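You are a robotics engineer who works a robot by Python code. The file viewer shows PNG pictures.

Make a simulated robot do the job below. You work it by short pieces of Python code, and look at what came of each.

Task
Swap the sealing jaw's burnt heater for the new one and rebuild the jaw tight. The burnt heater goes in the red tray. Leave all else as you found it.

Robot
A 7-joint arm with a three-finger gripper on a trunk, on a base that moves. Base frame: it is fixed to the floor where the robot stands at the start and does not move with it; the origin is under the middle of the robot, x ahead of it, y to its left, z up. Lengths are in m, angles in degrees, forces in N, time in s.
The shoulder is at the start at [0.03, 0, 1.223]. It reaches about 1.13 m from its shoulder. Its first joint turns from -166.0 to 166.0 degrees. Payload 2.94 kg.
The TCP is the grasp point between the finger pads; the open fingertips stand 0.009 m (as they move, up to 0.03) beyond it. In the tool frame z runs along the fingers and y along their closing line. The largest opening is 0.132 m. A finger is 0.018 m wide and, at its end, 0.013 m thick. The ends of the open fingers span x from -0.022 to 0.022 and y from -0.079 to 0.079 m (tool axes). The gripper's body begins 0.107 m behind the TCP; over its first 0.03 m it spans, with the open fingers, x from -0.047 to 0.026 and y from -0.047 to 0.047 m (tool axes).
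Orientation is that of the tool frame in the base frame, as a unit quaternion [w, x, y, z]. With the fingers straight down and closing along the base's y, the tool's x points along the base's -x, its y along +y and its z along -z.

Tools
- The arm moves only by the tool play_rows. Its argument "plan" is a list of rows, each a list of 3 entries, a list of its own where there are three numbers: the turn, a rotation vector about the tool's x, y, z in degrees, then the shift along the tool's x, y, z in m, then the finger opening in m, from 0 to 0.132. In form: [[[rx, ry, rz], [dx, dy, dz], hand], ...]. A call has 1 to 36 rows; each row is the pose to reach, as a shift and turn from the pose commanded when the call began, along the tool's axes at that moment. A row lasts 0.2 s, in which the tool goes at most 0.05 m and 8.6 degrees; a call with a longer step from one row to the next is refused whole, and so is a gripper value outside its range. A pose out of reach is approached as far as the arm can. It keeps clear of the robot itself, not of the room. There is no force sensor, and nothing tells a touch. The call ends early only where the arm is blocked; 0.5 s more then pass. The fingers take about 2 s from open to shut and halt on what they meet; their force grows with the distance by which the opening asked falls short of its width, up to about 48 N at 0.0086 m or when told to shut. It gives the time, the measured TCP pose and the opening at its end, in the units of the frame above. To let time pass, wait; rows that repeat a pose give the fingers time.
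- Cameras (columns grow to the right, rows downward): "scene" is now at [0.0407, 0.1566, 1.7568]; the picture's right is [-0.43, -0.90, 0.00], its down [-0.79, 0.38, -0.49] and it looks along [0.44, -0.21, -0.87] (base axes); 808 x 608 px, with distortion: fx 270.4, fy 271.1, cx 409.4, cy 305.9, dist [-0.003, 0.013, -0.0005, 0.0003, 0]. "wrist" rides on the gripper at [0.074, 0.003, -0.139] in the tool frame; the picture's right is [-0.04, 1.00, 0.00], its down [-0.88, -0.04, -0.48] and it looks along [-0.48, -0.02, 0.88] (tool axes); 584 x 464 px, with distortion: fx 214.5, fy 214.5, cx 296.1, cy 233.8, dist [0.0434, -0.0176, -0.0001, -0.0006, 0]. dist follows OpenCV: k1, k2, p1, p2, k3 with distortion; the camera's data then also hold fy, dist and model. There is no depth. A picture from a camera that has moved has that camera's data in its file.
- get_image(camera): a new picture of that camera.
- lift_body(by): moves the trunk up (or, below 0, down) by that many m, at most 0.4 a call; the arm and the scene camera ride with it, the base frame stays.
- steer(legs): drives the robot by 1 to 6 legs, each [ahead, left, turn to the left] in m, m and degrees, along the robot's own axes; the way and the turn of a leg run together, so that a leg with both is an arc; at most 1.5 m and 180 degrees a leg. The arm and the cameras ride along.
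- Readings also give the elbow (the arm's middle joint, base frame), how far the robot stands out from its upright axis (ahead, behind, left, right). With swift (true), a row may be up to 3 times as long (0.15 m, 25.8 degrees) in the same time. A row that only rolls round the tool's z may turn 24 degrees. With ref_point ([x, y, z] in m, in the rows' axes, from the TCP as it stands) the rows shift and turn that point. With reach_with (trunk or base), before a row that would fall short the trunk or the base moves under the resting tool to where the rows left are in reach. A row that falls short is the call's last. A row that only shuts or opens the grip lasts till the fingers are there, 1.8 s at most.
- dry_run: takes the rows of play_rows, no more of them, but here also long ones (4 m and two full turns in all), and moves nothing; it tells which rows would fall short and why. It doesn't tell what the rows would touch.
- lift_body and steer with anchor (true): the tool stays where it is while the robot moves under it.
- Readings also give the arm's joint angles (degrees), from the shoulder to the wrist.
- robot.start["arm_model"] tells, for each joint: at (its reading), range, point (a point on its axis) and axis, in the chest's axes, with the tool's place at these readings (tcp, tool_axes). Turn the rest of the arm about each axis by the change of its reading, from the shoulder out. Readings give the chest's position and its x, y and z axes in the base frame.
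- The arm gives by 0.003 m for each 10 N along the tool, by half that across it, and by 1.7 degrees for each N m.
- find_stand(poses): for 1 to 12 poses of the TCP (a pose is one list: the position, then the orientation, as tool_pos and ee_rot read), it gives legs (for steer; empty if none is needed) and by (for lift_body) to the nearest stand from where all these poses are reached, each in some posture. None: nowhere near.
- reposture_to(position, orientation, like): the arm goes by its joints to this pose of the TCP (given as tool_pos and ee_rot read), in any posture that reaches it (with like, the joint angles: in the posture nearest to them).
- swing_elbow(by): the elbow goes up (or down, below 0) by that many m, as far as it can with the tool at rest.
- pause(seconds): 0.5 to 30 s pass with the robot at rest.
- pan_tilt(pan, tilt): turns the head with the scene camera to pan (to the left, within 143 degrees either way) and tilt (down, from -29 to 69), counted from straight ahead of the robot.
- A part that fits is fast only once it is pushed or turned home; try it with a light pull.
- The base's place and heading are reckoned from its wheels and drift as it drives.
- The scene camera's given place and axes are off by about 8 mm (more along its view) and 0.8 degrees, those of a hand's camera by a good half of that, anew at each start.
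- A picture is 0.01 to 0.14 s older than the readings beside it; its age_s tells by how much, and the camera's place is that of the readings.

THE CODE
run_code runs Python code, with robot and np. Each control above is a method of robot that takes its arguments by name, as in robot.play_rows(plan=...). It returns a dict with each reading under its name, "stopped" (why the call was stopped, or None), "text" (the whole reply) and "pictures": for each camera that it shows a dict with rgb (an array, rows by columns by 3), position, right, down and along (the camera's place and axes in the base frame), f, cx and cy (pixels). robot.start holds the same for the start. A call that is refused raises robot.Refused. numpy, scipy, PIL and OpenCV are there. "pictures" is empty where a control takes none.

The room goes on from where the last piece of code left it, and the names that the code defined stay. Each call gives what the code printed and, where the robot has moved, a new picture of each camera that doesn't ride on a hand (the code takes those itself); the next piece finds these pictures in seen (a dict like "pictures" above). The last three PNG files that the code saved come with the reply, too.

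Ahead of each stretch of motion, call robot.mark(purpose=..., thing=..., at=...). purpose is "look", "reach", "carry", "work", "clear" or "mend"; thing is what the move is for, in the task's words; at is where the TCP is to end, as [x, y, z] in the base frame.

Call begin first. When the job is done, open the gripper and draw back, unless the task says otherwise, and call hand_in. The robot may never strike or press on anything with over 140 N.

Request:
begin()

```text
The code runs in /workdir/runs/start0.
clock: 0.0
tool_pos: [0.4376, -0.3057, 1.002]
ee_rot: [0.0, 0.0, 1.0, 0.0]
finger_gap: 0.132
joint angles: [37.1, 14.7, 24.9, 104.8, 0.1, 35.5, -37.2]
elbow: [0.2157, -0.1419, 1.5829]
trunk travel left (down, up): [-0.287, 0.253]
robot x, y, heading: [-0.0033, -0.0015, -0.1]
stands out: [0.505, 0.27, 0.271, 0.395]
chest position: [0.0043, -0.0024, 1.2217]
chest axes: [[1.0, 0.0, -0.0036], [0.0, 1.0, 0.0014], [0.0036, -0.0014, 1.0]]
head pan, tilt: [-25.6, 60.4]
at 0 s; pictures: scene
```

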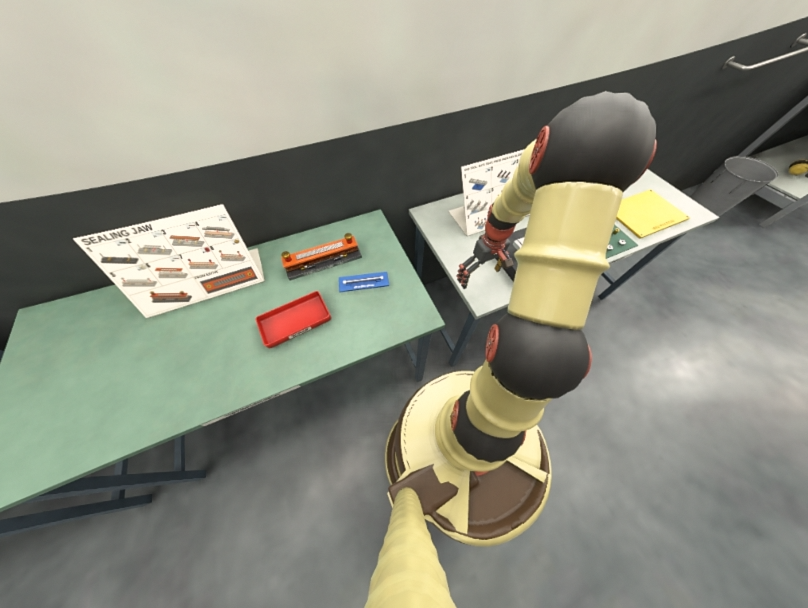

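```python
import numpy as np, cv2
from PIL import Image
s=robot.start
for k,v in s.items():
    if k!='pictures': print(k, v)
p=s['pictures']['scene']
print({k:v for k,v in p.items() if k!='rgb'})
im=Image.fromarray(p['rgb'])
im.crop((60,190,280,330)).resize((1320,840),Image.LANCZOS).save('a.png')
im.crop((240,210,420,360)).resize((1080,900),Image.LANCZOS).save('b.png')
w=robot.get_image(camera='wrist')
print(w.keys())
pw=w['pictures']['wrist']
print({k:v for k,v in pw.items() if k!='rgb'})
Image.fromarray(pw['rgb']).resize((1168,928),Image.LANCZOS).save('c.png')
```

```text
stopped None
text clock: 0.0
tool_pos: [0.4376, -0.3057, 1.002]
ee_rot: [0.0, 0.0, 1.0, 0.0]
finger_gap: 0.132
joint angles: [37.1, 14.7, 24.9, 104.8, 0.1, 35.5, -37.2]
elbow: [0.2157, -0.1419, 1.5829]
trunk travel left (down, up): [-0.287, 0.253]
robot x, y, heading: [-0.0033, -0.0015, -0.1]
stands out: [0.505, 0.27, 0.271, 0.395]
chest position: [0.0043, -0.0024, 1.2217]
chest axes: [[1.0, 0.0, -0.0036], [0.0, 1.0, 0.0014], [0.0036, -0.0014, 1.0]]
head pan, tilt: [-25.6, 60.4]
clock 0.0
tool_pos [0.4376, -0.3057, 1.002]
ee_rot [0.0, 0.0, 1.0, 0.0]
finger_gap 0.132
joint angles [37.1, 14.7, 24.9, 104.8, 0.1, 35.5, -37.2]
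elbow [0.2157, -0.1419, 1.5829]
trunk travel left (down, up) [-0.287, 0.253]
robot x, y, heading [-0.0033, -0.0015, -0.1]
stands out [0.505, 0.27, 0.271, 0.395]
chest position [0.0043, -0.0024, 1.2217]
chest axes [[1.0, 0.0, -0.0036], [0.0, 1.0, 0.0014], [0.0036, -0.0014, 1.0]]
head pan, tilt [-25.6, 60.4]
arm_model {'at': [37.06, 14.71, 24.87, 104.79, 0.11, 35.5, -37.15], 'range': [[-164.0, 164.0], [-84.0, 118.0], [-26.0, 95.0], [2.0, 147.0], [-164.0, 164.0], [-115.0, 115.0], [-172.0, 172.0]], 'point': [[0.0262, 0.0015, -0.1768], [0.0256, 0.0017, 0.0012], [0.0701, -0.0322, 0.2176], [0.2088, -0.1371, 0.3642], [0.2975, -0.204, 0.2814], [0.4288, -0.3029, 0.0539], [0.4293, -0.303, -0.0161]], 'axis': [[0.0036, -0.0014, -1.0], [0.6026, 0.798, 0.0011], [0.6026, 0.798, 0.0011], [0.6026, 0.798, 0.0011], [0.4679, -0.3522, -0.8106], [0.6039, 0.797, 0.0022], [0.0062, -0.0019, -1.0]], 'slides': [False, False, False, False, False, False, False], 'tcp': [0.4305, -0.3034, -0.2141], 'tool_axes': [[-1.0, 0.0, -0.0062], [0.0, 1.0, -0.0019], [0.0062, -0.0019, -1.0]]}
{'position': array([0.0407, 0.1566, 1.7568]), 'right': array([-4.323e-01, -9.017e-01,  3.000e-04]), 'down': array([-0.7859,  0.3766, -0.4903]), 'along': array([ 0.442 , -0.2122, -0.8715]), 'f': 270.4, 'cx': 409.4, 'cy': 305.9, 'fy': 271.1, 'dist': array([-0.003 ,  0.013 , -0.0005,  0.0003,  0.    ]), 'model': 'radial', 'age_s': 0.089}
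dict_keys(['stopped', 'text', 'taken', 'pictures'])
{'position': array([ 0.3634, -0.304 ,  1.142 ]), 'right': array([0.0446, 0.999 , 0.0015]), 'down': array([ 0.8797, -0.04  ,  0.4739]), 'along': array([ 0.4735, -0.0199, -0.8806]), 'f': 214.5, 'cx': 296.1, 'cy': 233.8, 'fy': 214.5, 'dist': array([ 0.0434, -0.0176, -0.0001, -0.0006,  0.    ]), 'model': 'radial', 'age_s': 0.112}
at 0 s; pictures: a.png, b.png, c.png
```

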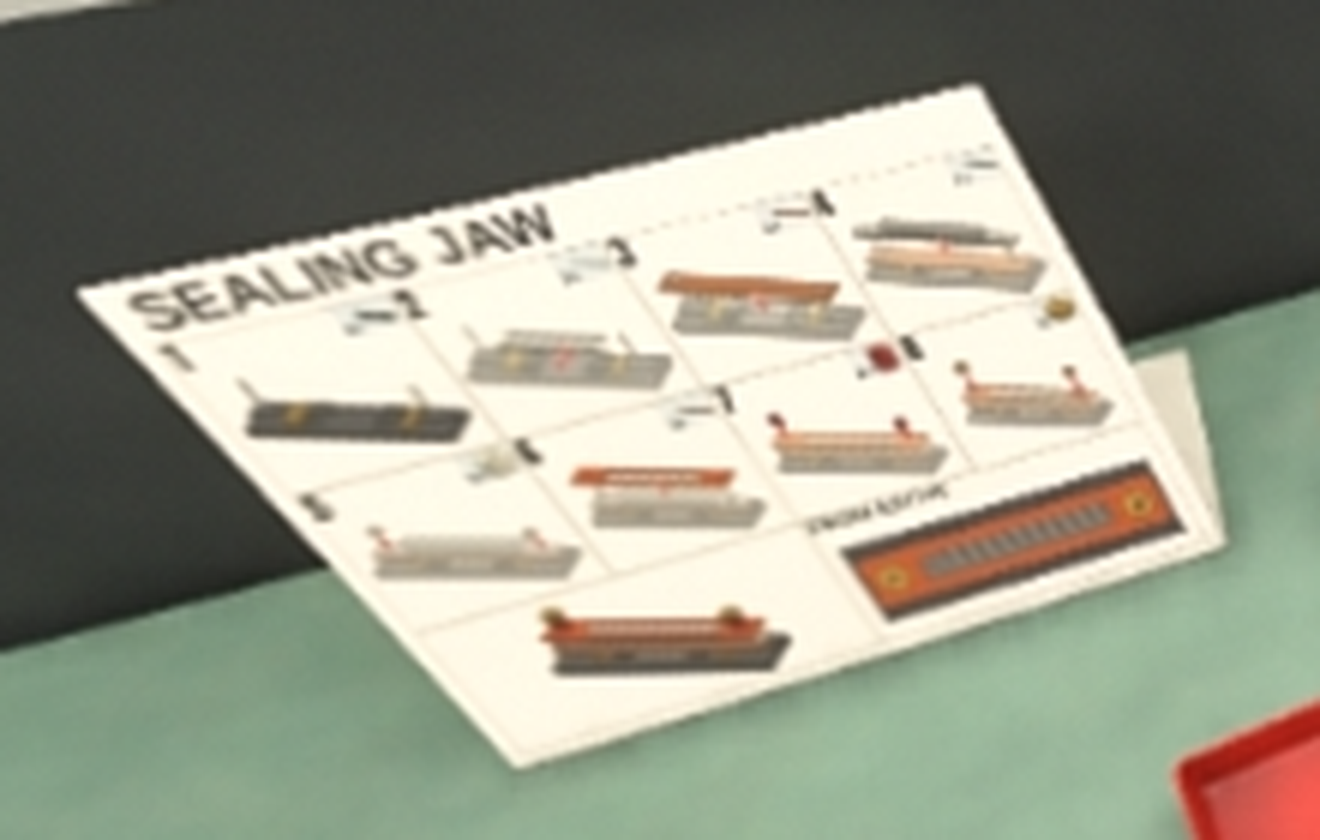

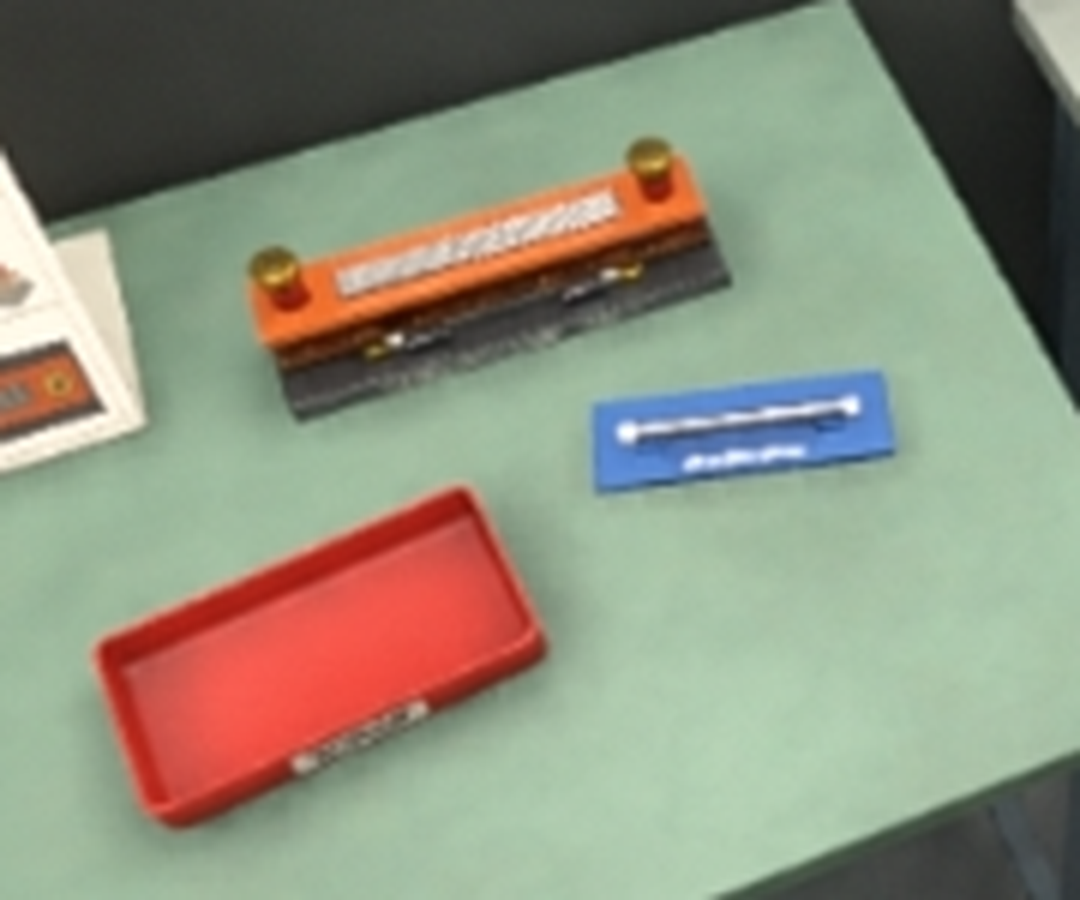

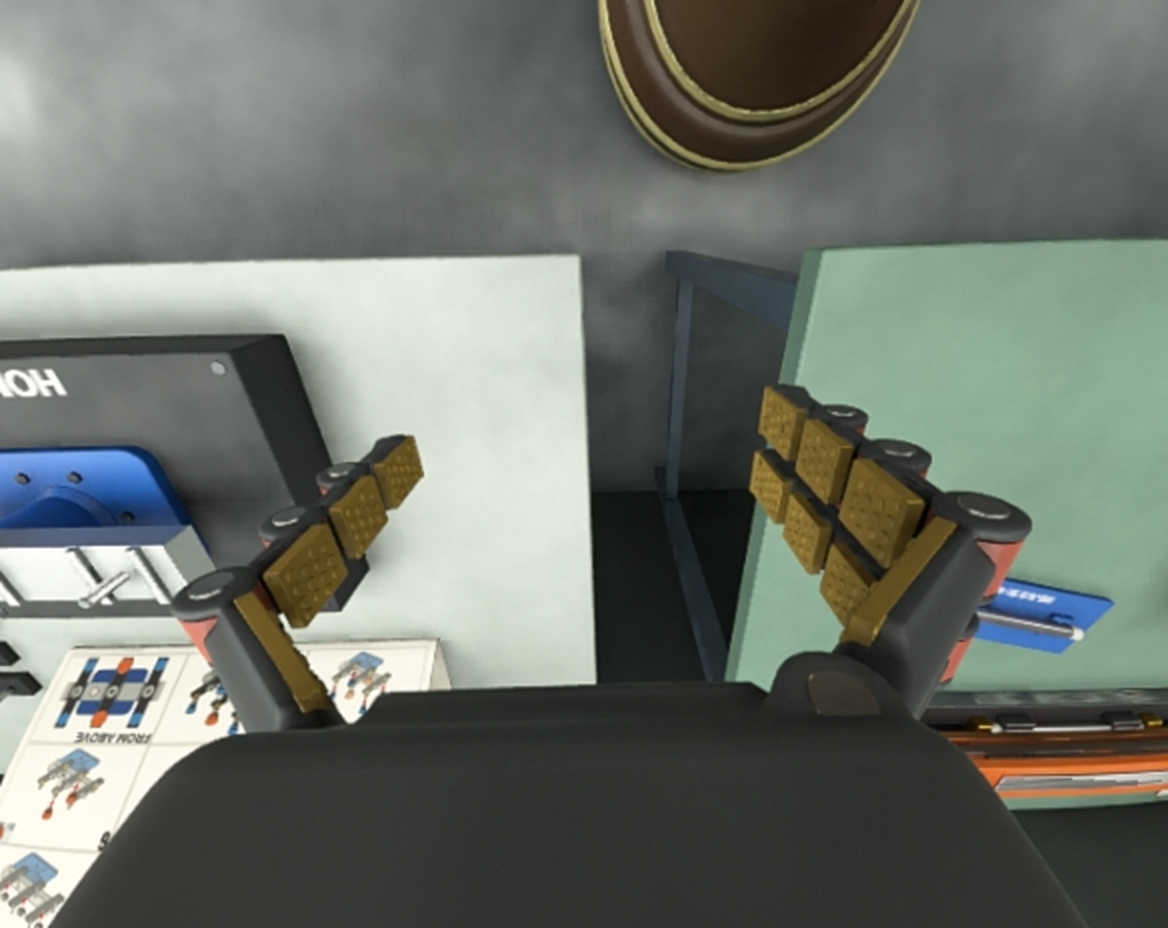

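```python
from scipy.spatial.transform import Rotation as Rot
np.set_printoptions(precision=4,suppress=True,linewidth=150)
def Kof(p): return np.array([[p['f'],0,p['cx']],[0,p.get('fy',p['f']),p['cy']],[0,0,1.]])
def Rof(p):
    R=np.array([p['right'],p['down'],p['along']],float).T
    u,_,vt=np.linalg.svd(R); return u@vt
def ray(p,uv):
    n=cv2.undistortPoints(np.array([[uv]],float),Kof(p),np.array(p['dist'],float))[0,0]
    d=Rof(p)@np.array([n[0],n[1],1.]); return np.array(p['position'],float),d/np.linalg.norm(d)
def onz(p,uv,z):
    o,d=ray(p,uv); return o+d*(z-o[2])/d[2]
def proj(p,X):
    X=np.atleast_2d(np.array(X,float)); c=(X-np.array(p['position']))@Rof(p)
    uv,_=cv2.projectPoints(c,np.zeros(3),np.zeros(3),Kof(p),np.array(p['dist'],float)); return uv[:,0]
def tri(obs):
    A=np.zeros((3,3));b=np.zeros(3)
    for p,uv in obs:
        o,d=ray(p,uv); M=np.eye(3)-np.outer(d,d); A+=M;b+=M@o
    X=np.linalg.solve(A,b)
    return X,[np.round(proj(p,X)[0]-uv,1) for p,uv in obs]
def crop(p,box,sc,name,grid=None):
    rgb=p['rgb'] if isinstance(p,dict) else p
    x0,y0,x1,y1=box
    im=Image.fromarray(rgb).crop(box).resize((int((x1-x0)*sc),int((y1-y0)*sc)),Image.BICUBIC)
    a=np.array(im).copy()
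    if grid:
        for x in range((x0//grid+1)*grid,x1,grid):
            X=int((x-x0+.5)*sc); cv2.line(a,(X,0),(X,12),(255,0,255),1); cv2.putText(a,str(x),(X-12,26),0,0.45,(255,0,255),1)
        for y in range((y0//grid+1)*grid,y1,grid):
            Y=int((y-y0+.5)*sc); cv2.line(a,(0,Y),(12,Y),(255,0,255),1); cv2.putText(a,str(y),(14,Y+5),0,0.45,(255,0,255),1)
    Image.fromarray(a).save(name); return a
S0=p; W0=pw
print('corner',tri([(S0,(444.5,324)),(W0,(410,124.5))]))
print('card nl',tri([(S0,(339.3,291.5)),(W0,(556,300))]))
print('card fl',tri([(S0,(338.6,277.5)),(W0,(532.5,325.5))]))
print('white corner',tri([(S0,(475,316)),(W0,(290,127.5))]))
```

```text
corner (array([ 0.3811, -0.1564,  0.828 ]), [array([0.4, 0.4]), array([0.4, 1.6])])
card nl (array([0.6818, 0.1584, 0.8465]), [array([0. , 0.1]), array([-0. ,  0.2])])
card fl (array([0.7438, 0.1397, 0.8511]), [array([0. , 0.2]), array([-0. ,  0.4])])
white corner (array([ 0.3807, -0.3111,  0.7639]), [array([1. , 0.5]), array([1.7, 2.5])])
at 0 s; pictures: none, as the robot has not moved
```

```python
zt=0.843
for n,uv,z in [('jaw base nl',(289.5,279.5),zt),('jaw base nr',(361.5,257),zt),('nutL',(285.7,254.7),zt+.07),('nutR',(348,236.3),zt+.07),
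 ('tray',(256.5,319),zt+.03),('tray',(317.5,291.5),zt+.03),('tray',(331,316.5),zt+.03),('tray',(268,346.5),zt+.03),
 ('heat',(344.3,282),zt+.012),('heat',(381.7,277.3),zt+.012),
 ('sheet bl',(146,317.5),zt),('sheet br',(264,280.3),zt),
 ('table nr',(444.5,324),zt),('table fr',(381,210),zt),('table fl',(19,309),zt),('table n',(0,508),zt)]:
    print(n,onz(S0,uv,z))
# top-down ortho
def ortho(p,x0,x1,y0,y1,z,res):
    xs=np.arange(x1,x0,-res); ys=np.arange(y1,y0,-res)
    Y,X=np.meshgrid(ys,xs)
    P=np.stack([X.ravel(),Y.ravel(),np.full(X.size,z)],1)
    uv=proj(p,P).astype(np.float32).reshape(X.shape+(2,))
    return cv2.remap(p['rgb'],uv[...,0],uv[...,1],cv2.INTER_CUBIC)
Image.fromarray(ortho(S0,0.2,1.1,-0.3,1.3,zt,0.00125)).save('a.png')
```

```text
jaw base nl [0.8284 0.3242 0.843 ]
jaw base nr [0.8112 0.0161 0.843 ]
nutL [0.8943 0.2966 0.913 ]
nutR [0.8802 0.0388 0.913 ]
tray [0.6807 0.4685 0.873 ]
tray [0.6999 0.2344 0.873 ]
tray [0.5731 0.2202 0.873 ]
tray [0.5553 0.452  0.873 ]
heat [0.7106 0.1258 0.855 ]
heat [ 0.6668 -0.0189  0.855 ]
sheet bl [0.8863 0.8481 0.843 ]
sheet br [0.8694 0.4192 0.843 ]
table nr [ 0.3777 -0.1507  0.843 ]
table fr [ 1.0425 -0.1715  0.843 ]
table fl [1.1152 1.2422 0.843 ]
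table n [0.4213 1.1543 0.843 ]
at 0 s; pictures: a.png
```

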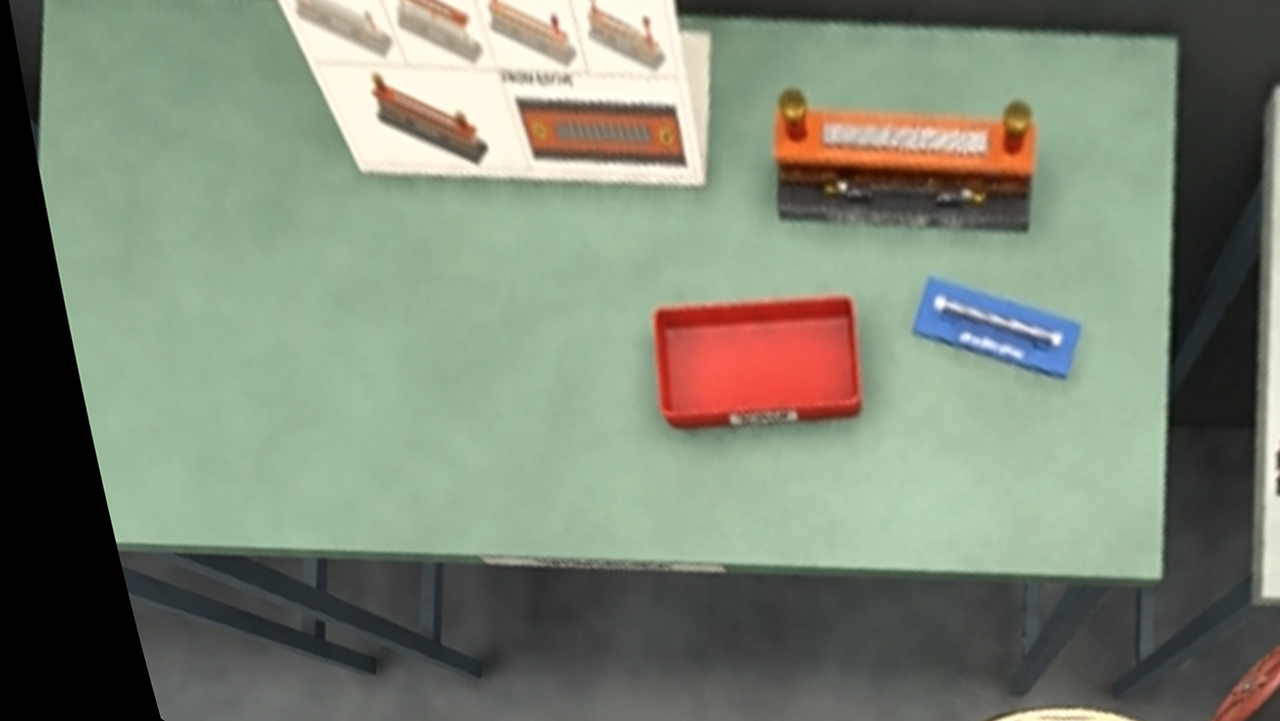

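```python
print(robot.find_stand(poses=[[0.895,0.30,0.92,0,0,1,0],[0.88,0.04,0.92,0,0,1,0],[0.895,0.30,1.0,0,0,1,0],[0.47,0.3,0.87,0,0,1,0],[0.65,0.65,0.87,0,0,1,0]])['text'])
```

```text
legs: [[0.225, 0.15, 0.0]]
by: 0.1
at 0 s; pictures: scene
```

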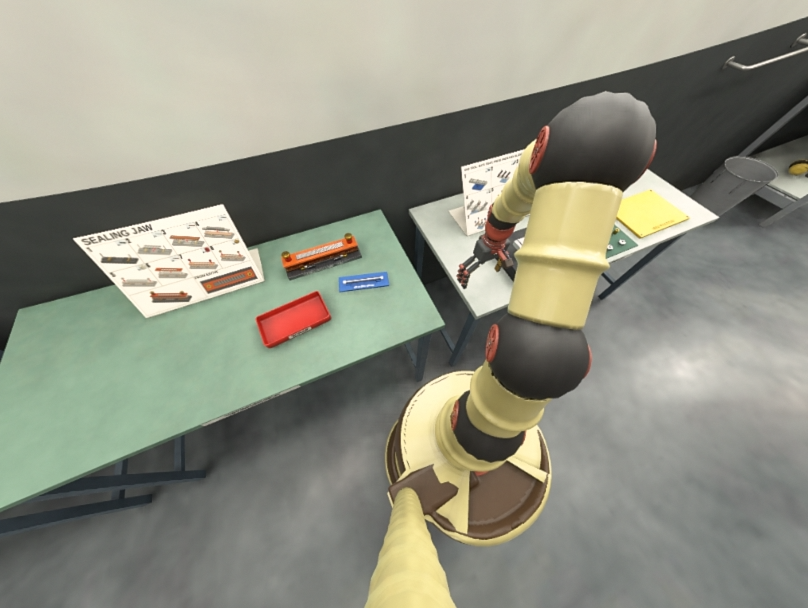

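```python
def q2R(q): return Rot.from_quat([q[1],q[2],q[3],q[0]]).as_matrix()
def R2q(R):
    q=Rot.from_matrix(R).as_quat(); return [q[3],q[0],q[1],q[2]]
RD=np.diag([-1.,1,-1])
def Rz(a): return Rot.from_euler('z',a,degrees=True).as_matrix()
def Ry(a): return Rot.from_euler('y',a,degrees=True).as_matrix()
def Rx(a): return Rot.from_euler('x',a,degrees=True).as_matrix()
cmdP=np.array(s['tool_pos']); cmdR=q2R(s['ee_rot']); cmdG=0.132
def row(P,R,g):
    return [list(map(float,Rot.from_matrix(cmdR.T@R).as_rotvec(degrees=True))),list(map(float,cmdR.T@(np.array(P)-cmdP))),float(g)]
for x in [0.76,0.78,0.80,0.82,0.84,0.86]:
    for z in [0.87,0.92,1.0]:
        r=robot.dry_run(plan=[row([x,0.1,z],RD,0.132)])
        print(x,z,r['text'][:300].replace('\n',' | '))
```

```text
0.76 0.87 every row is in reach
0.76 0.92 every row is in reach
0.76 1.0 every row is in reach
0.78 0.87 every row is in reach
0.78 0.92 every row is in reach
0.78 1.0 every row is in reach
0.8 0.87 every row is in reach
0.8 0.92 every row is in reach
0.8 1.0 every row is in reach
0.82 0.87 every row is in reach
0.82 0.92 every row is in reach
0.82 1.0 every row is in reach
0.84 0.87 every row is in reach
0.84 0.92 every row is in reach
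0.84 1.0 every row is in reach
0.86 0.87 every row is in reach
0.86 0.92 every row is in reach
0.86 1.0 every row is in reach
at 0 s; pictures: scene
```

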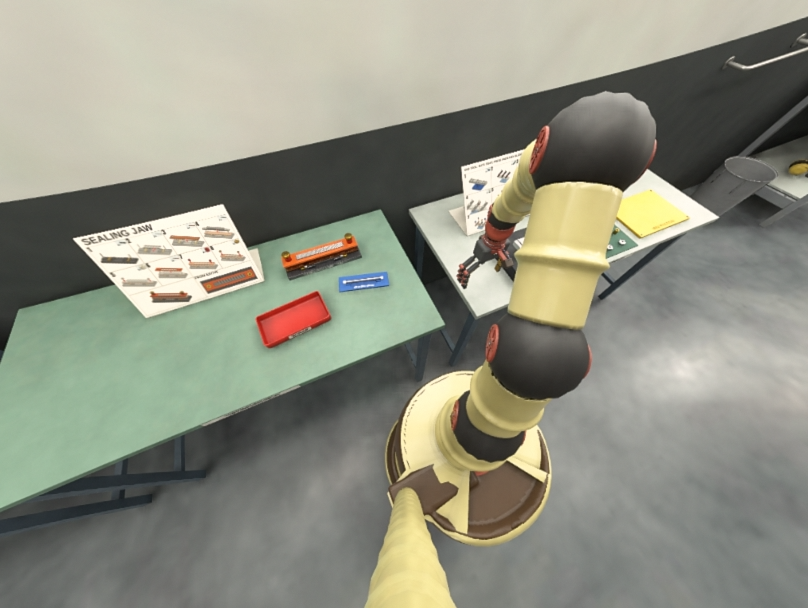

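```python
robot.mark(purpose='reach',thing='sealing jaw',at=[0.52,-0.125,1.0])
r=robot.steer(legs=[[0.08,0.18,0]])
print(r['text'])
print(r['pictures'].keys())
w=robot.get_image(camera='wrist'); W1=w['pictures']['wrist']
Image.fromarray(W1['rgb']).resize((1168,928),Image.LANCZOS).save('c.png')
```

```text
clock: 2.0
tool_pos: [0.5193, -0.1298, 1.0029]
ee_rot: [-0.001, 0.0, 1.0, -0.001]
finger_gap: 0.132
joint angles: [37.0, 14.7, 24.9, 104.8, 0.1, 35.6, -37.1]
elbow: [0.2975, 0.0357, 1.5852]
trunk travel left (down, up): [-0.287, 0.253]
robot x, y, heading: [0.0799, 0.1738, 0.2]
stands out: [0.506, 0.297, 0.272, 0.394]
chest position: [0.086, 0.1725, 1.2234]
chest axes: [[1.0, 0.0011, -0.004], [-0.0011, 1.0, 0.0009], [0.004, -0.0008, 1.0]]
head pan, tilt: [-25.6, 60.4]
dict_keys([])
at 2 s; pictures: scene, c.png
```

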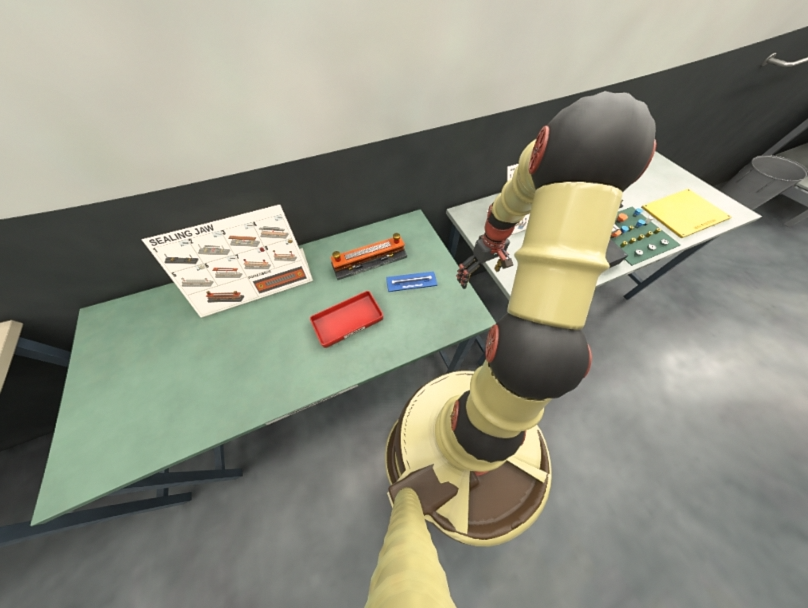

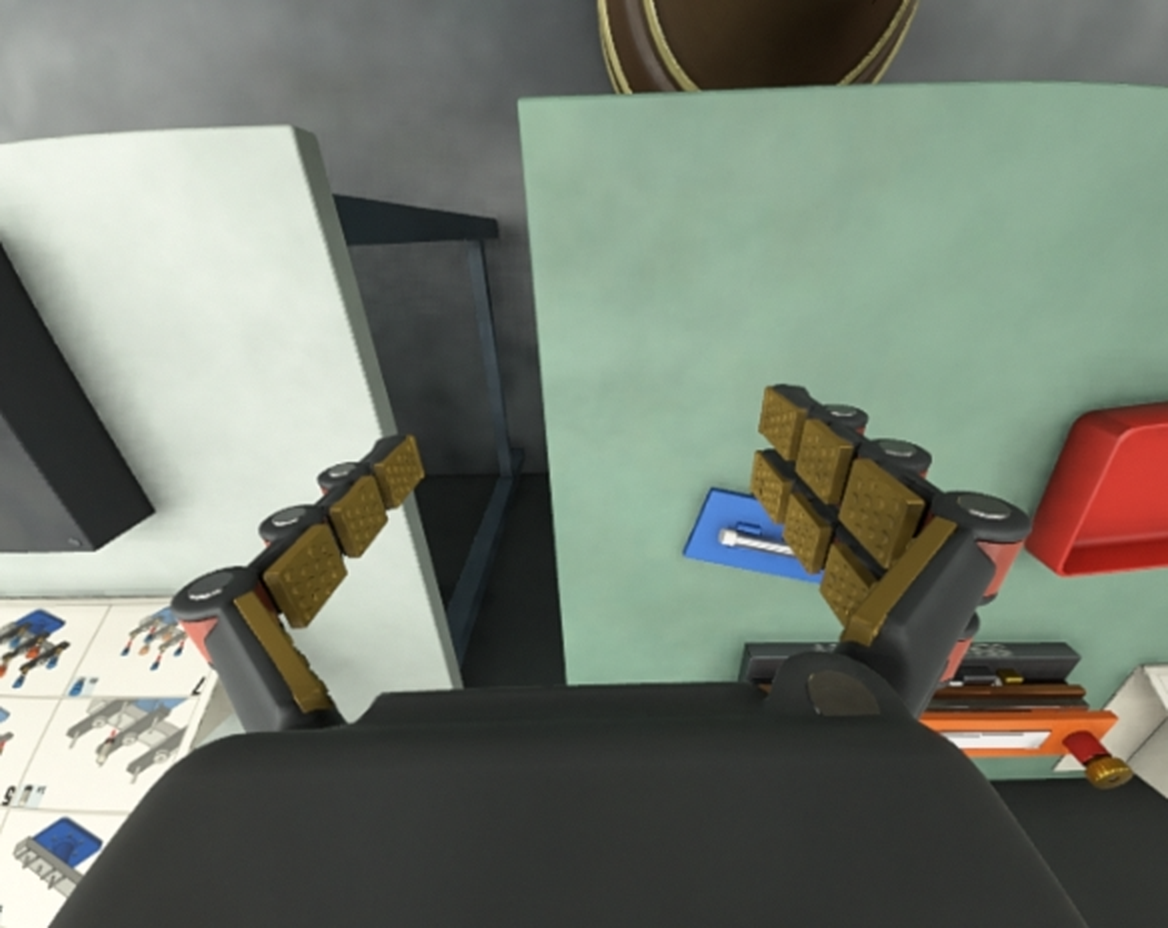

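```python
S1=seen['scene']
for n,o in [('sheetTL',[(S0,(73,238)),(S1,(141,239))]),('sheetTR',[(S0,(223,204)),(S1,(281,205))]),('sheetBR',[(S0,(264,280.3)),(S1,(312.5,280.5))]),
  ('nutL',[(S0,(285.7,254.7)),(S1,(336.5,254.5)),(W1,(554,386))]),('corner',[(S0,(444.5,324)),(W0,(410,124.5)),(W1,(259,49.5))]),
  ('heatR',[(S0,(381.7,277.3)),(W1,(363,268.5))])]:
    print(n,tri(o))

def RR(yaw,pitch=0,roll=0): return Rz(yaw)@Ry(-pitch)@Rx(roll)@RD
def eul(R):
    a=Rot.from_matrix(R@RD.T).as_euler('ZYX',degrees=True); return np.array([a[0],-a[1],a[2]])
last=r
cur=np.r_[r['tool_pos'],eul(q2R(r['ee_rot'])),0.132]   # commanded x,y,z,yaw,pitch,roll,gap
def sync():
    global cmdP,cmdR
    cmdP=cur[:3].copy(); cmdR=RR(*cur[3:6])
sync(); print(cur)
def wp(prev,x=None,y=None,z=None,yaw=None,pitch=None,roll=None,g=None,P=None,dx=0,dy=0,dz=0,**k):
    a=prev.copy()
    if P is not None: a[:len(P)]=P
    for i,v in enumerate([x,y,z,yaw,pitch,roll,g]):
        if v is not None: a[i]=v
    a[:3]+=[dx,dy,dz]
    return a
def mkpath(wps,sm=1.5):
    pts=[cur.copy()];ts=[0.]
    for w_ in wps:
        a=wp(pts[-1],**w_); d=a-pts[-1]
        t=max(np.linalg.norm(d[:3])/w_.get('v',0.046),np.linalg.norm(d[3:6])/w_.get('w',7.8),w_.get('n',0.01))
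        pts.append(a); ts.append(ts[-1]+t)
    pts=np.array(pts); T=ts[-1]+sm; N=int(np.ceil(T-1e-6))
    out=[]
    for k in range(1,N+1):
        tt=k*T/N-np.linspace(0,sm,15)
        out.append([np.interp(tt,ts,pts[:,i]).mean() for i in range(7)])
    out=np.array(out); out[-1]=pts[-1]
    return out
LOG=[]
def show(r):
    e=eul(q2R(r['ee_rot']))
    print('t',r['clock'],'pos',np.array(r['tool_pos']),'ypr',e.round(2),'gap',r['finger_gap'],'err mm',((np.array(r['tool_pos'])-cur[:3])*1000).round(1),'J',r['joint angles'],'stopped',r['stopped'])
def play(st,**kw):
    global cur,last
    st=np.array(st)
    for i in range(0,len(st),36):
        part=st[i:i+36]; sync()
        r=robot.play_rows(plan=[row(a[:3],RR(*a[3:6]),min(max(a[6],0),0.132)) for a in part],**kw)
        cur=part[-1].copy(); sync(); last=r; LOG.append((cur.copy(),r))
        if r['stopped']:
            print('STOPPED',r['text']); show(r); raise RuntimeError('stopped')
    show(r); return r
def go(*wps,sm=1.5,**kw): return play(mkpath(wps,sm),**kw)
def dry(*wps):
    st=mkpath(wps); sync()
    st=st[np.unique(np.linspace(0,len(st)-1,min(len(st),36)).round().astype(int))]
    return robot.dry_run(plan=[row(a[:3],RR(*a[3:6]),a[6]) for a in st])['text']
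PICS={}
def snap(name,save=None,sc=2):
    p=robot.get_image(camera='wrist')['pictures']['wrist']
    p['tcp']=np.array(last['tool_pos']); p['R']=q2R(last['ee_rot']); p['cmd']=cur.copy(); p['gap']=last['finger_gap']
    PICS[name]=p
    if save: crop(p,(0,0,584,400),sc,save,grid=20)
    return p
print(dry(dict(P=[0.72,0.06,1.0]),dict(P=[0.75,0.45,1.03],yaw=25,pitch=50)))
```

```text
sheetTL (array([1.021 , 0.8266, 1.1185]), [array([0.1, 0.4]), array([-0.1, -0.4])])
sheetTR (array([0.9881, 0.402 , 1.1236]), [array([0.1, 0.7]), array([-0.1, -0.7])])
sheetBR (array([0.8514, 0.4143, 0.8609]), [array([0. , 0.4]), array([-0. , -0.4])])
nutL (array([0.8648, 0.2913, 0.9401]), [array([0.4, 0.3]), array([-0.3,  0. ]), array([0.1, 0.9])])
corner (array([ 0.38  , -0.1597,  0.8322]), [array([ 1.4, -0.2]), array([-0.5,  0.9]), array([5.1, 1. ])])
heatR (array([ 0.6765, -0.0215,  0.8435]), [array([-0.1, -0.3]), array([ 0. , -0.8])])
[ 0.5193 -0.1298  1.0029 -0.0001 -0.1146 -0.1146  0.132 ]
would fall short: row 17 (row 17: joint 3 at its end (1 is at the shoulder); short by 0.011 m and 2.0 degrees; another posture of the arm reaches the last pose; with reach_with the robot looks for a place from which the rows are in reach)
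at 2 s; pictures: scene
```

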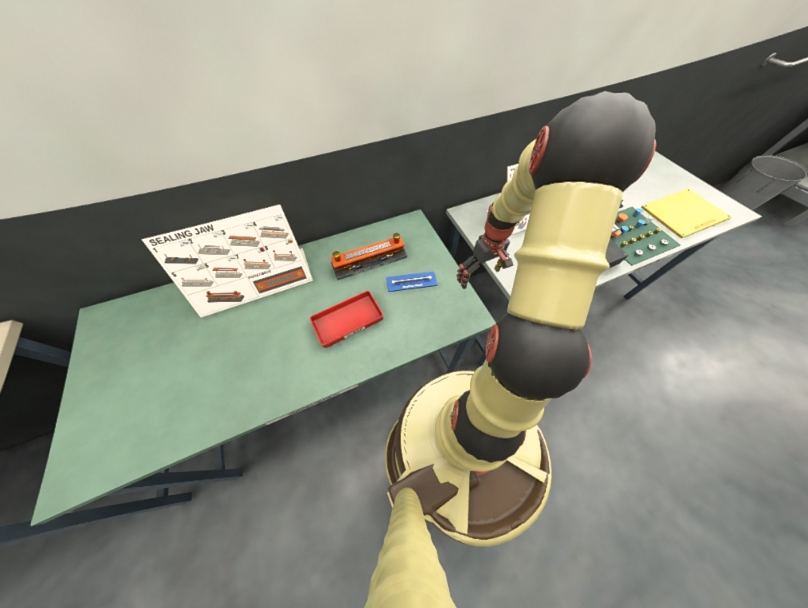

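```python
R0=q2R(s['ee_rot']); CAMt=R0.T@(W0['position']-np.array(s['tool_pos'])); CAMR=R0.T@Rof(W0)
print(CAMt,CAMR.T)
R1=q2R(r['ee_rot']) if 'ee_rot' in r else q2R(last['ee_rot'])
print(R1.T@(W1['position']-np.array(last['tool_pos'])),(R1.T@Rof(W1)).T)
def vcam(a):
    R=RR(*a[3:6]); C=R@CAMR
    d={k:W0[k] for k in ['f','fy','cx','cy','dist']}
    d.update(position=np.array(a[:3])+R@CAMt,right=C[:,0],down=C[:,1],along=C[:,2]); return d
SH=np.array([[1.021,0.8266,1.1185],[0.988,0.402,1.1236],[0.86,0.415,0.84],[0.885,0.845,0.84]])
for a in [[0.84,0.56,1.08,10,50,0],[0.86,0.60,1.10,5,55,0],[0.82,0.52,1.08,20,45,0],[0.80,0.45,1.05,30,40,0],[0.86,0.58,1.05,5,40,0],[0.85,0.58,1.12,5,60,0]]:
    print(a,vcam(a)['position'],proj(vcam(a),SH).round().tolist(), dry(dict(P=[0.76,0.12,1.0]),dict(P=a))[:90])
```

```text
[ 0.0742  0.0017 -0.14  ] [[-0.0446  0.999  -0.0015]
 [-0.8797 -0.04   -0.4739]
 [-0.4735 -0.0199  0.8806]]
[ 0.0741  0.0025 -0.1393] [[-0.0417  0.9991 -0.002 ]
 [-0.8795 -0.0377 -0.4744]
 [-0.4741 -0.018   0.8803]]
[0.84, 0.56, 1.08, 10, 50, 0] [0.6871 0.5348 1.1131] [[439.0, 277.0], [154.0, 293.0], [132.0, -14.0], [497.0, 63.0]] every row is in reach
[0.86, 0.6, 1.1, 5, 55, 0] [0.7032 0.588  1.1195] [[439.0, 253.0], [131.0, 269.0], [72.0, -61.0], [515.0, -13.0]] every row is in reach
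[0.82, 0.52, 1.08, 20, 45, 0] [0.6771 0.4698 1.1265] [[414.0, 291.0], [161.0, 301.0], [183.0, 19.0], [456.0, 125.0]] every row is in reach
[0.8, 0.45, 1.05, 30, 40, 0] [0.672  0.3781 1.1096] [[401.0, 321.0], [190.0, 337.0], [244.0, 87.0], [433.0, 185.0]] every row is in reach
[0.86, 0.58, 1.05, 5, 40, 0] [0.7136 0.5689 1.1096] [[474.0, 323.0], [130.0, 341.0], [131.0, 44.0], [502.0, 83.0]] every row is in reach
[0.85, 0.58, 1.12, 5, 60, 0] [0.6921 0.5679 1.1257] [[445.0, 230.0], [154.0, 244.0], [90.0, -88.0], [534.0, -40.0]] every row is in reach
at 2 s; pictures: scene
```

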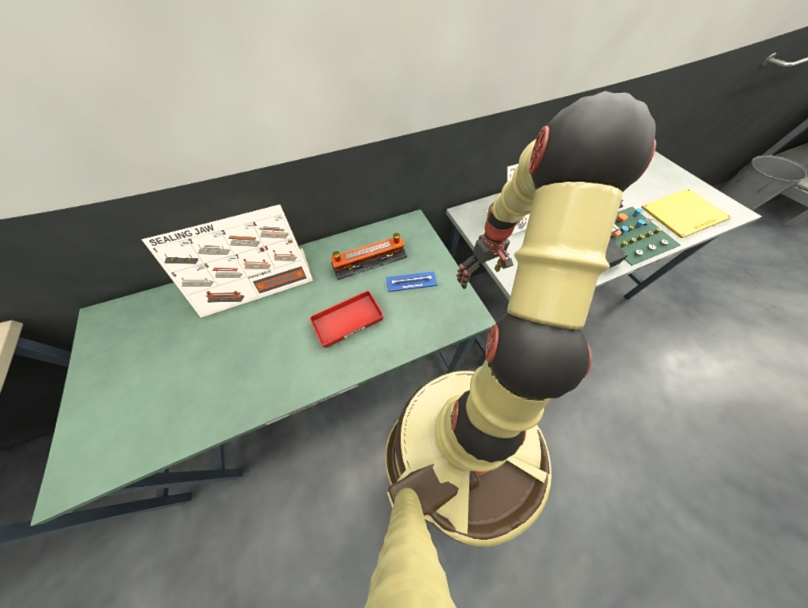

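```python
robot.mark(purpose='look',thing='sealing jaw and its assembly sheet',at=[0.86,0.56,1.09])
go(dict(P=[0.85,0.16,1.01],pitch=28,yaw=0,roll=0))
snap('j1'); crop(PICS['j1'],(110,20,480,260),3.5,'a.png',grid=20)
go(dict(P=[0.86,0.56,1.09,10,50,0]))
snap('sh'); p=PICS['sh']
Image.fromarray(p['rgb'][::-1,::-1]).crop((40,130,510,464)).resize((1410,1002),Image.LANCZOS).save('b.png')
```

```text
t 5.6 pos [0.8506 0.1615 1.0123] ypr [-0.13 27.91  0.5 ] gap 0.132 err mm [0.6 1.5 2.3] J [1.4, 26.8, 23.5, 87.7, 3.9, 13.8, -4.8] stopped None
t 8.3 pos [0.8574 0.5614 1.0931] ypr [10.05 49.74  0.15] gap 0.132 err mm [-2.6  1.4  3.1] J [-32.7, 11.1, 64.4, 46.9, -60.9, 19.6, 74.5] stopped None
at 8 s; pictures: scene, a.png, b.png
```

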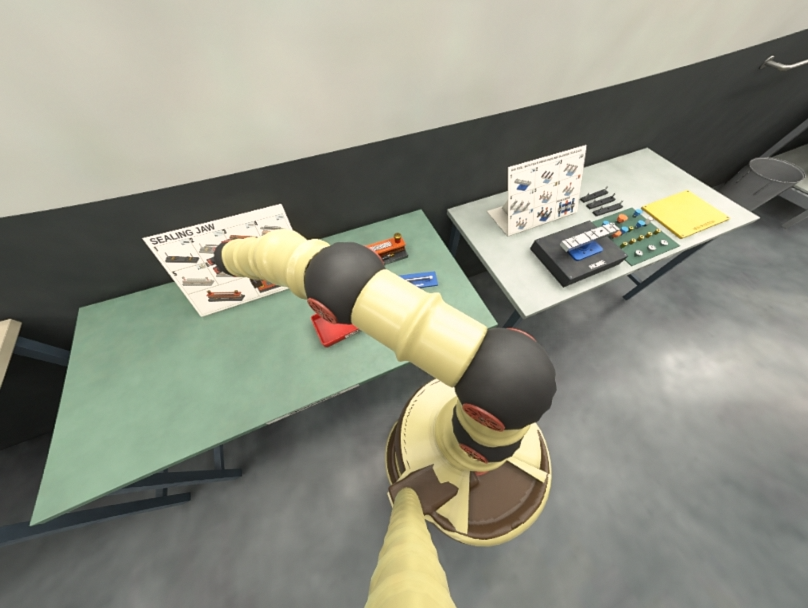

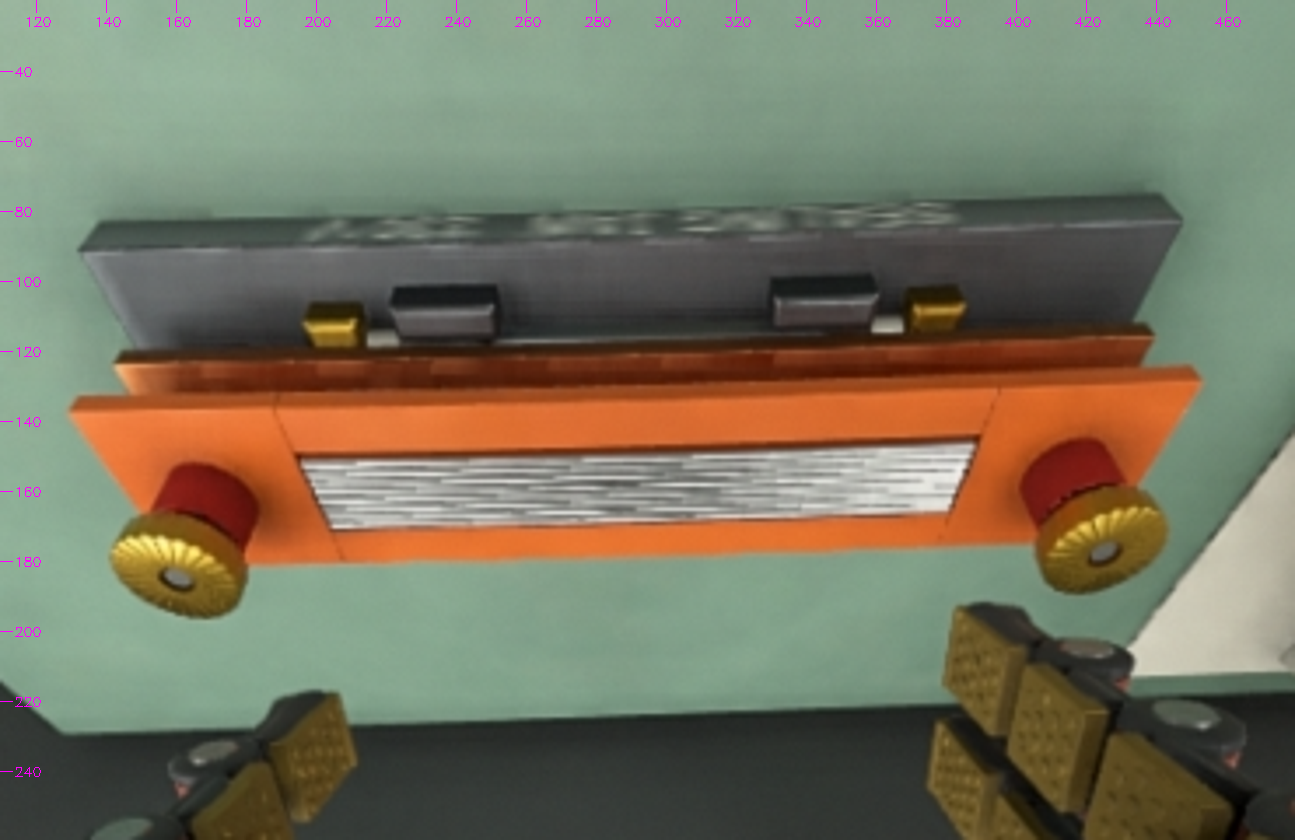

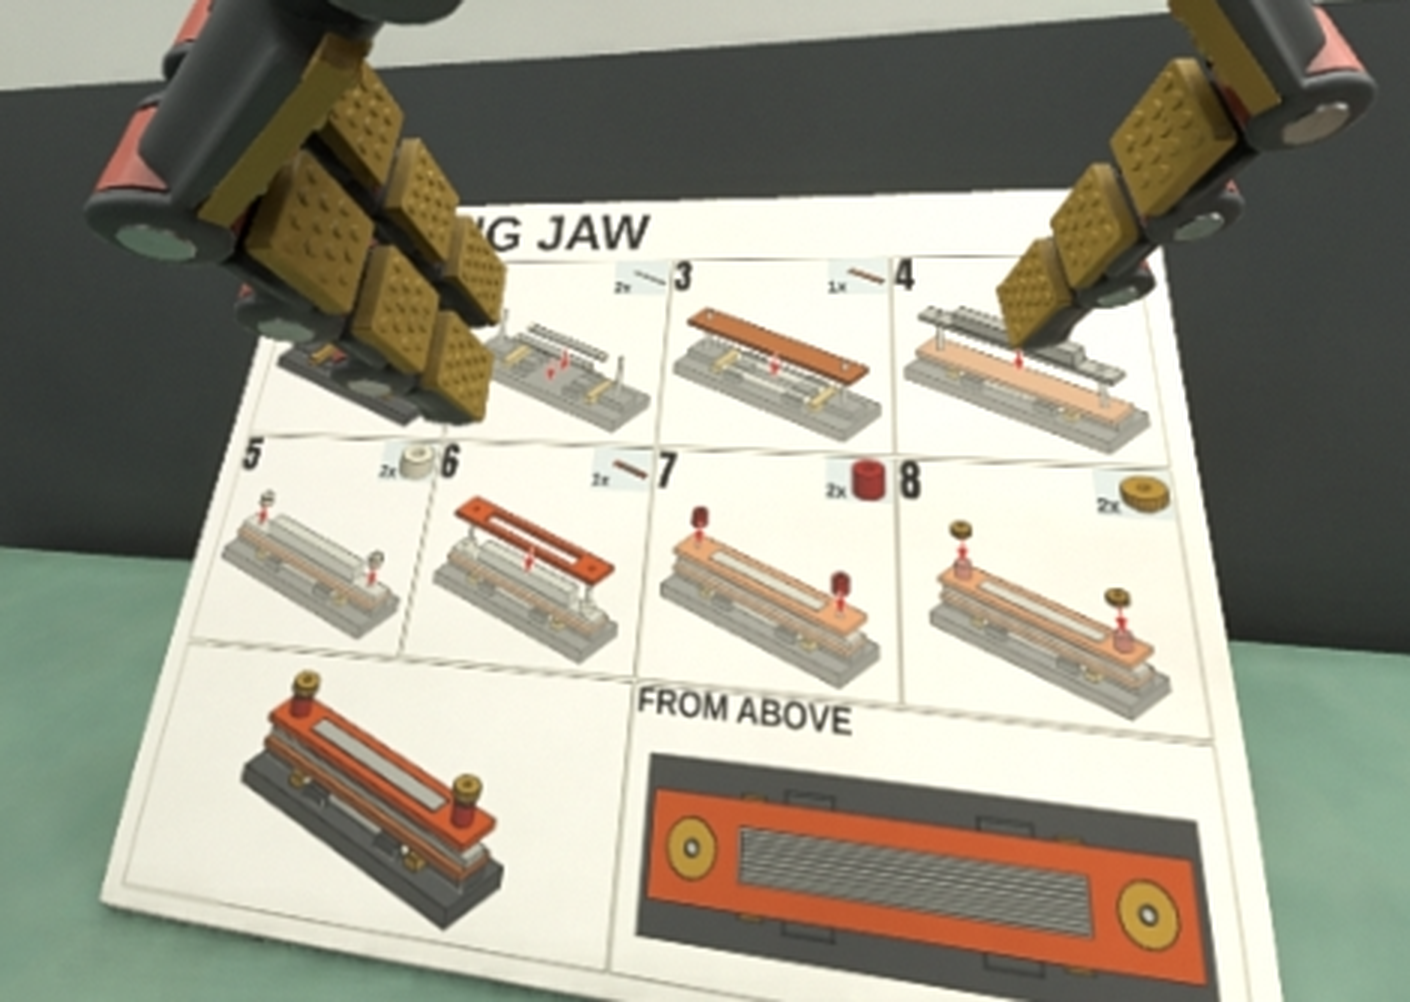

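```python
p=PICS['sh']; I=Image.fromarray(p['rgb'][::-1,::-1])
I.crop((190,205,440,290)).resize((1500,510),Image.LANCZOS).save('a.png')
I.crop((100,270,440,375)).resize((1530,472),Image.LANCZOS).save('b.png')
S2=seen['scene']; J1=PICS['j1']
def px(X,Y,box,sc): return (box[0]+X/sc-0.5,box[1]+Y/sc-0.5)
b=(110,20);sc=3.5
nL=px(1104,550,b,sc); nR=px(178,577,b,sc)
print(nL,nR)
crop(W1,(500,340,584,410),12,'c.png',grid=10)
print(tri([(J1,nL),(W1,(555,387))]))
print(tri([(J1,nR),(S1,(397,235.5)),(S2,(398,236))]))
print(tri([(J1,px(1183,218,b,sc)),(W1,(540,329.5))]),tri([(J1,px(1160,194,b,sc)),(W1,(535,322.5))]))
print(tri([(J1,px(100,222,b,sc)),(W1,(372.5,321.5))]))
print(tri([(J1,px(1201,378,b,sc)),(W1,(558.5,358.5))]))
```

```text
(424.92857142857144, 176.64285714285714) (160.35714285714286, 184.35714285714286)
(array([0.865 , 0.2889, 0.9418]), [array([ 2.8, -2.2]), array([-1.4,  1.1])])
(array([0.8488, 0.0405, 0.9476]), [array([-1.5, -6.7]), array([-0.2, -0.4]), array([-0.3, -1.1])])
(array([0.8192, 0.3154, 0.8632]), [array([ 1.8, -1.3]), array([-0.9,  0.3])]) (array([0.8169, 0.315 , 0.8502]), [array([ 3.9, -3. ]), array([-2. ,  0.8])])
(array([0.8117, 0.009 , 0.8454]), [array([ 0.7, -2.5]), array([-0.5,  1.2])])
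(array([0.8376, 0.3127, 0.909 ]), [array([ 3. , -1.9]), array([-1.5,  0.6])])
at 8 s; pictures: a.png, b.png, c.png
```

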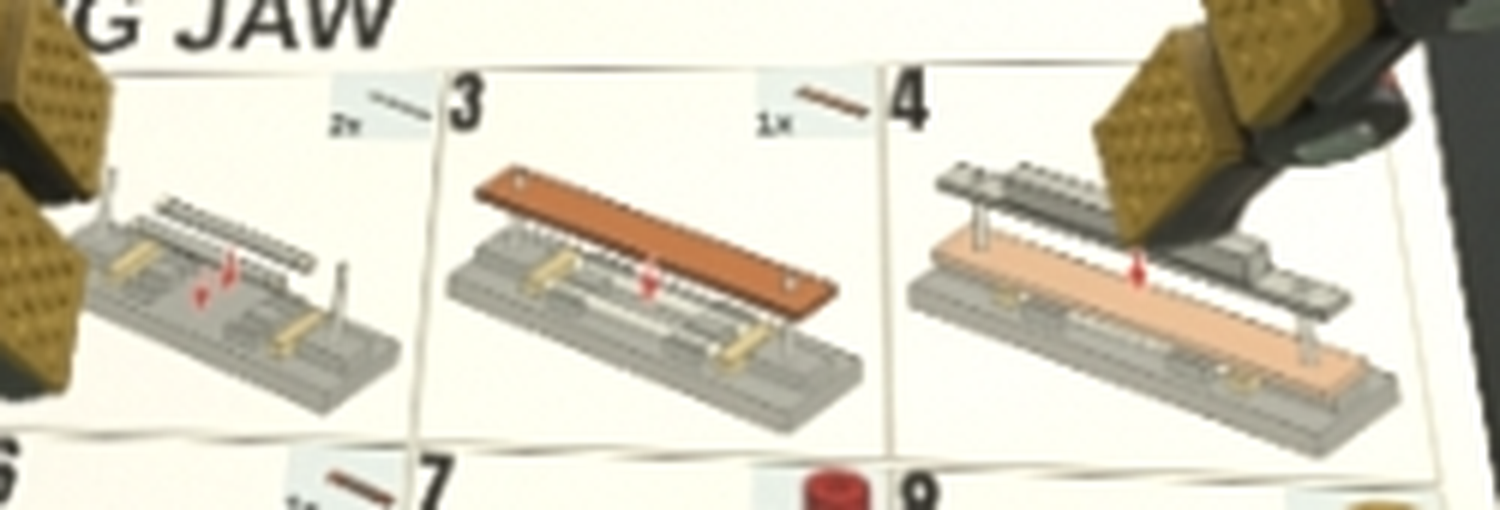

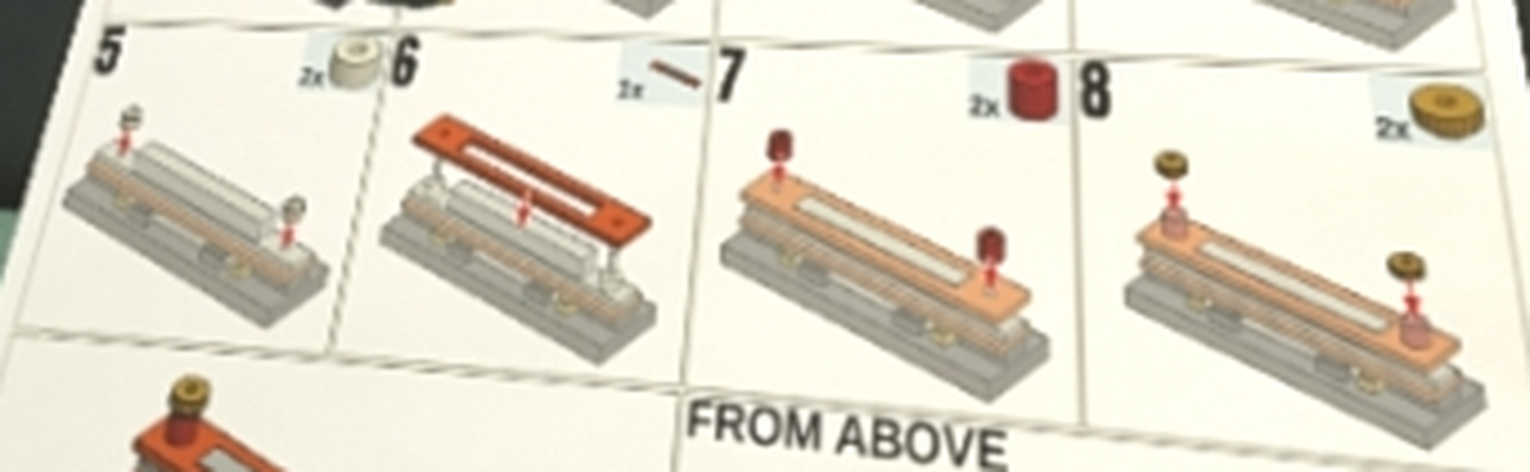

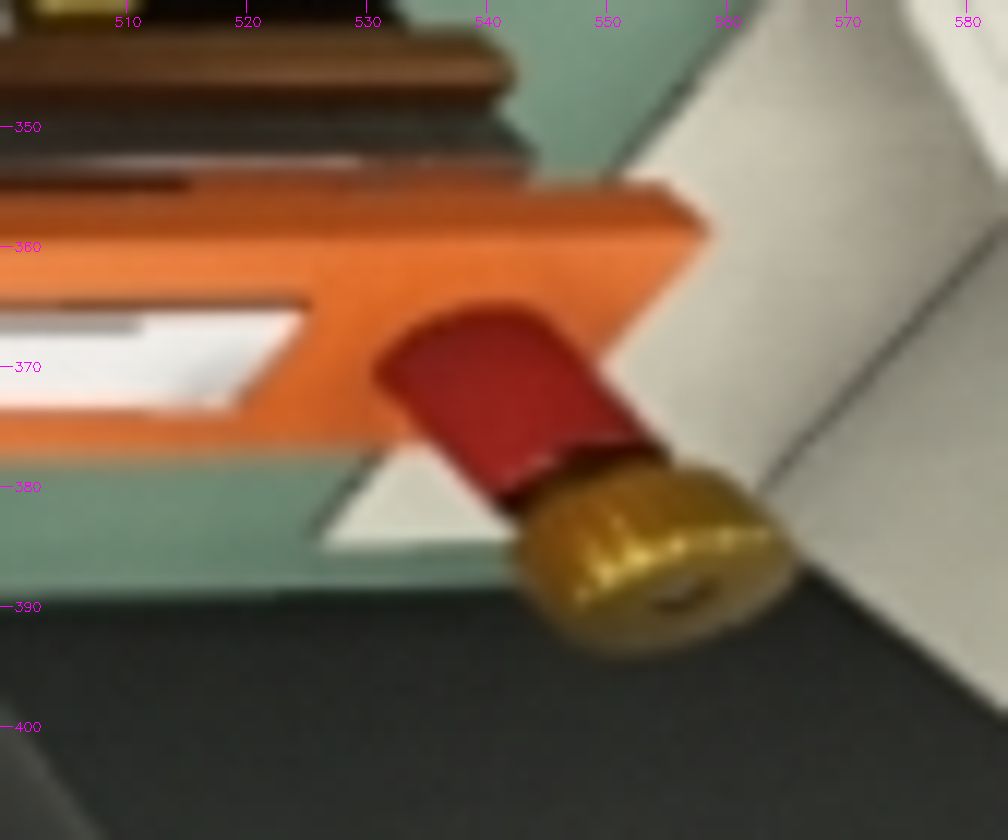

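```python
robot.mark(purpose='reach',thing='left brass nut of the sealing jaw',at=[0.865,0.289,0.96])
go(dict(P=[0.83,0.40,1.04,-25,20,0],g=0.11),dict(P=[0.865,0.289,1.02,-70,0,0],g=0.09))
snap('n1','a.png')
```

```text
t 13.1 pos [0.8641 0.2899 1.0241] ypr [-70.05   0.25   0.04] gap 0.0901 err mm [-0.9  0.9  4.1] J [-8.7, 37.0, 34.6, 43.2, -0.2, 64.7, 78.9] stopped None
at 13 s; pictures: scene, a.png
```

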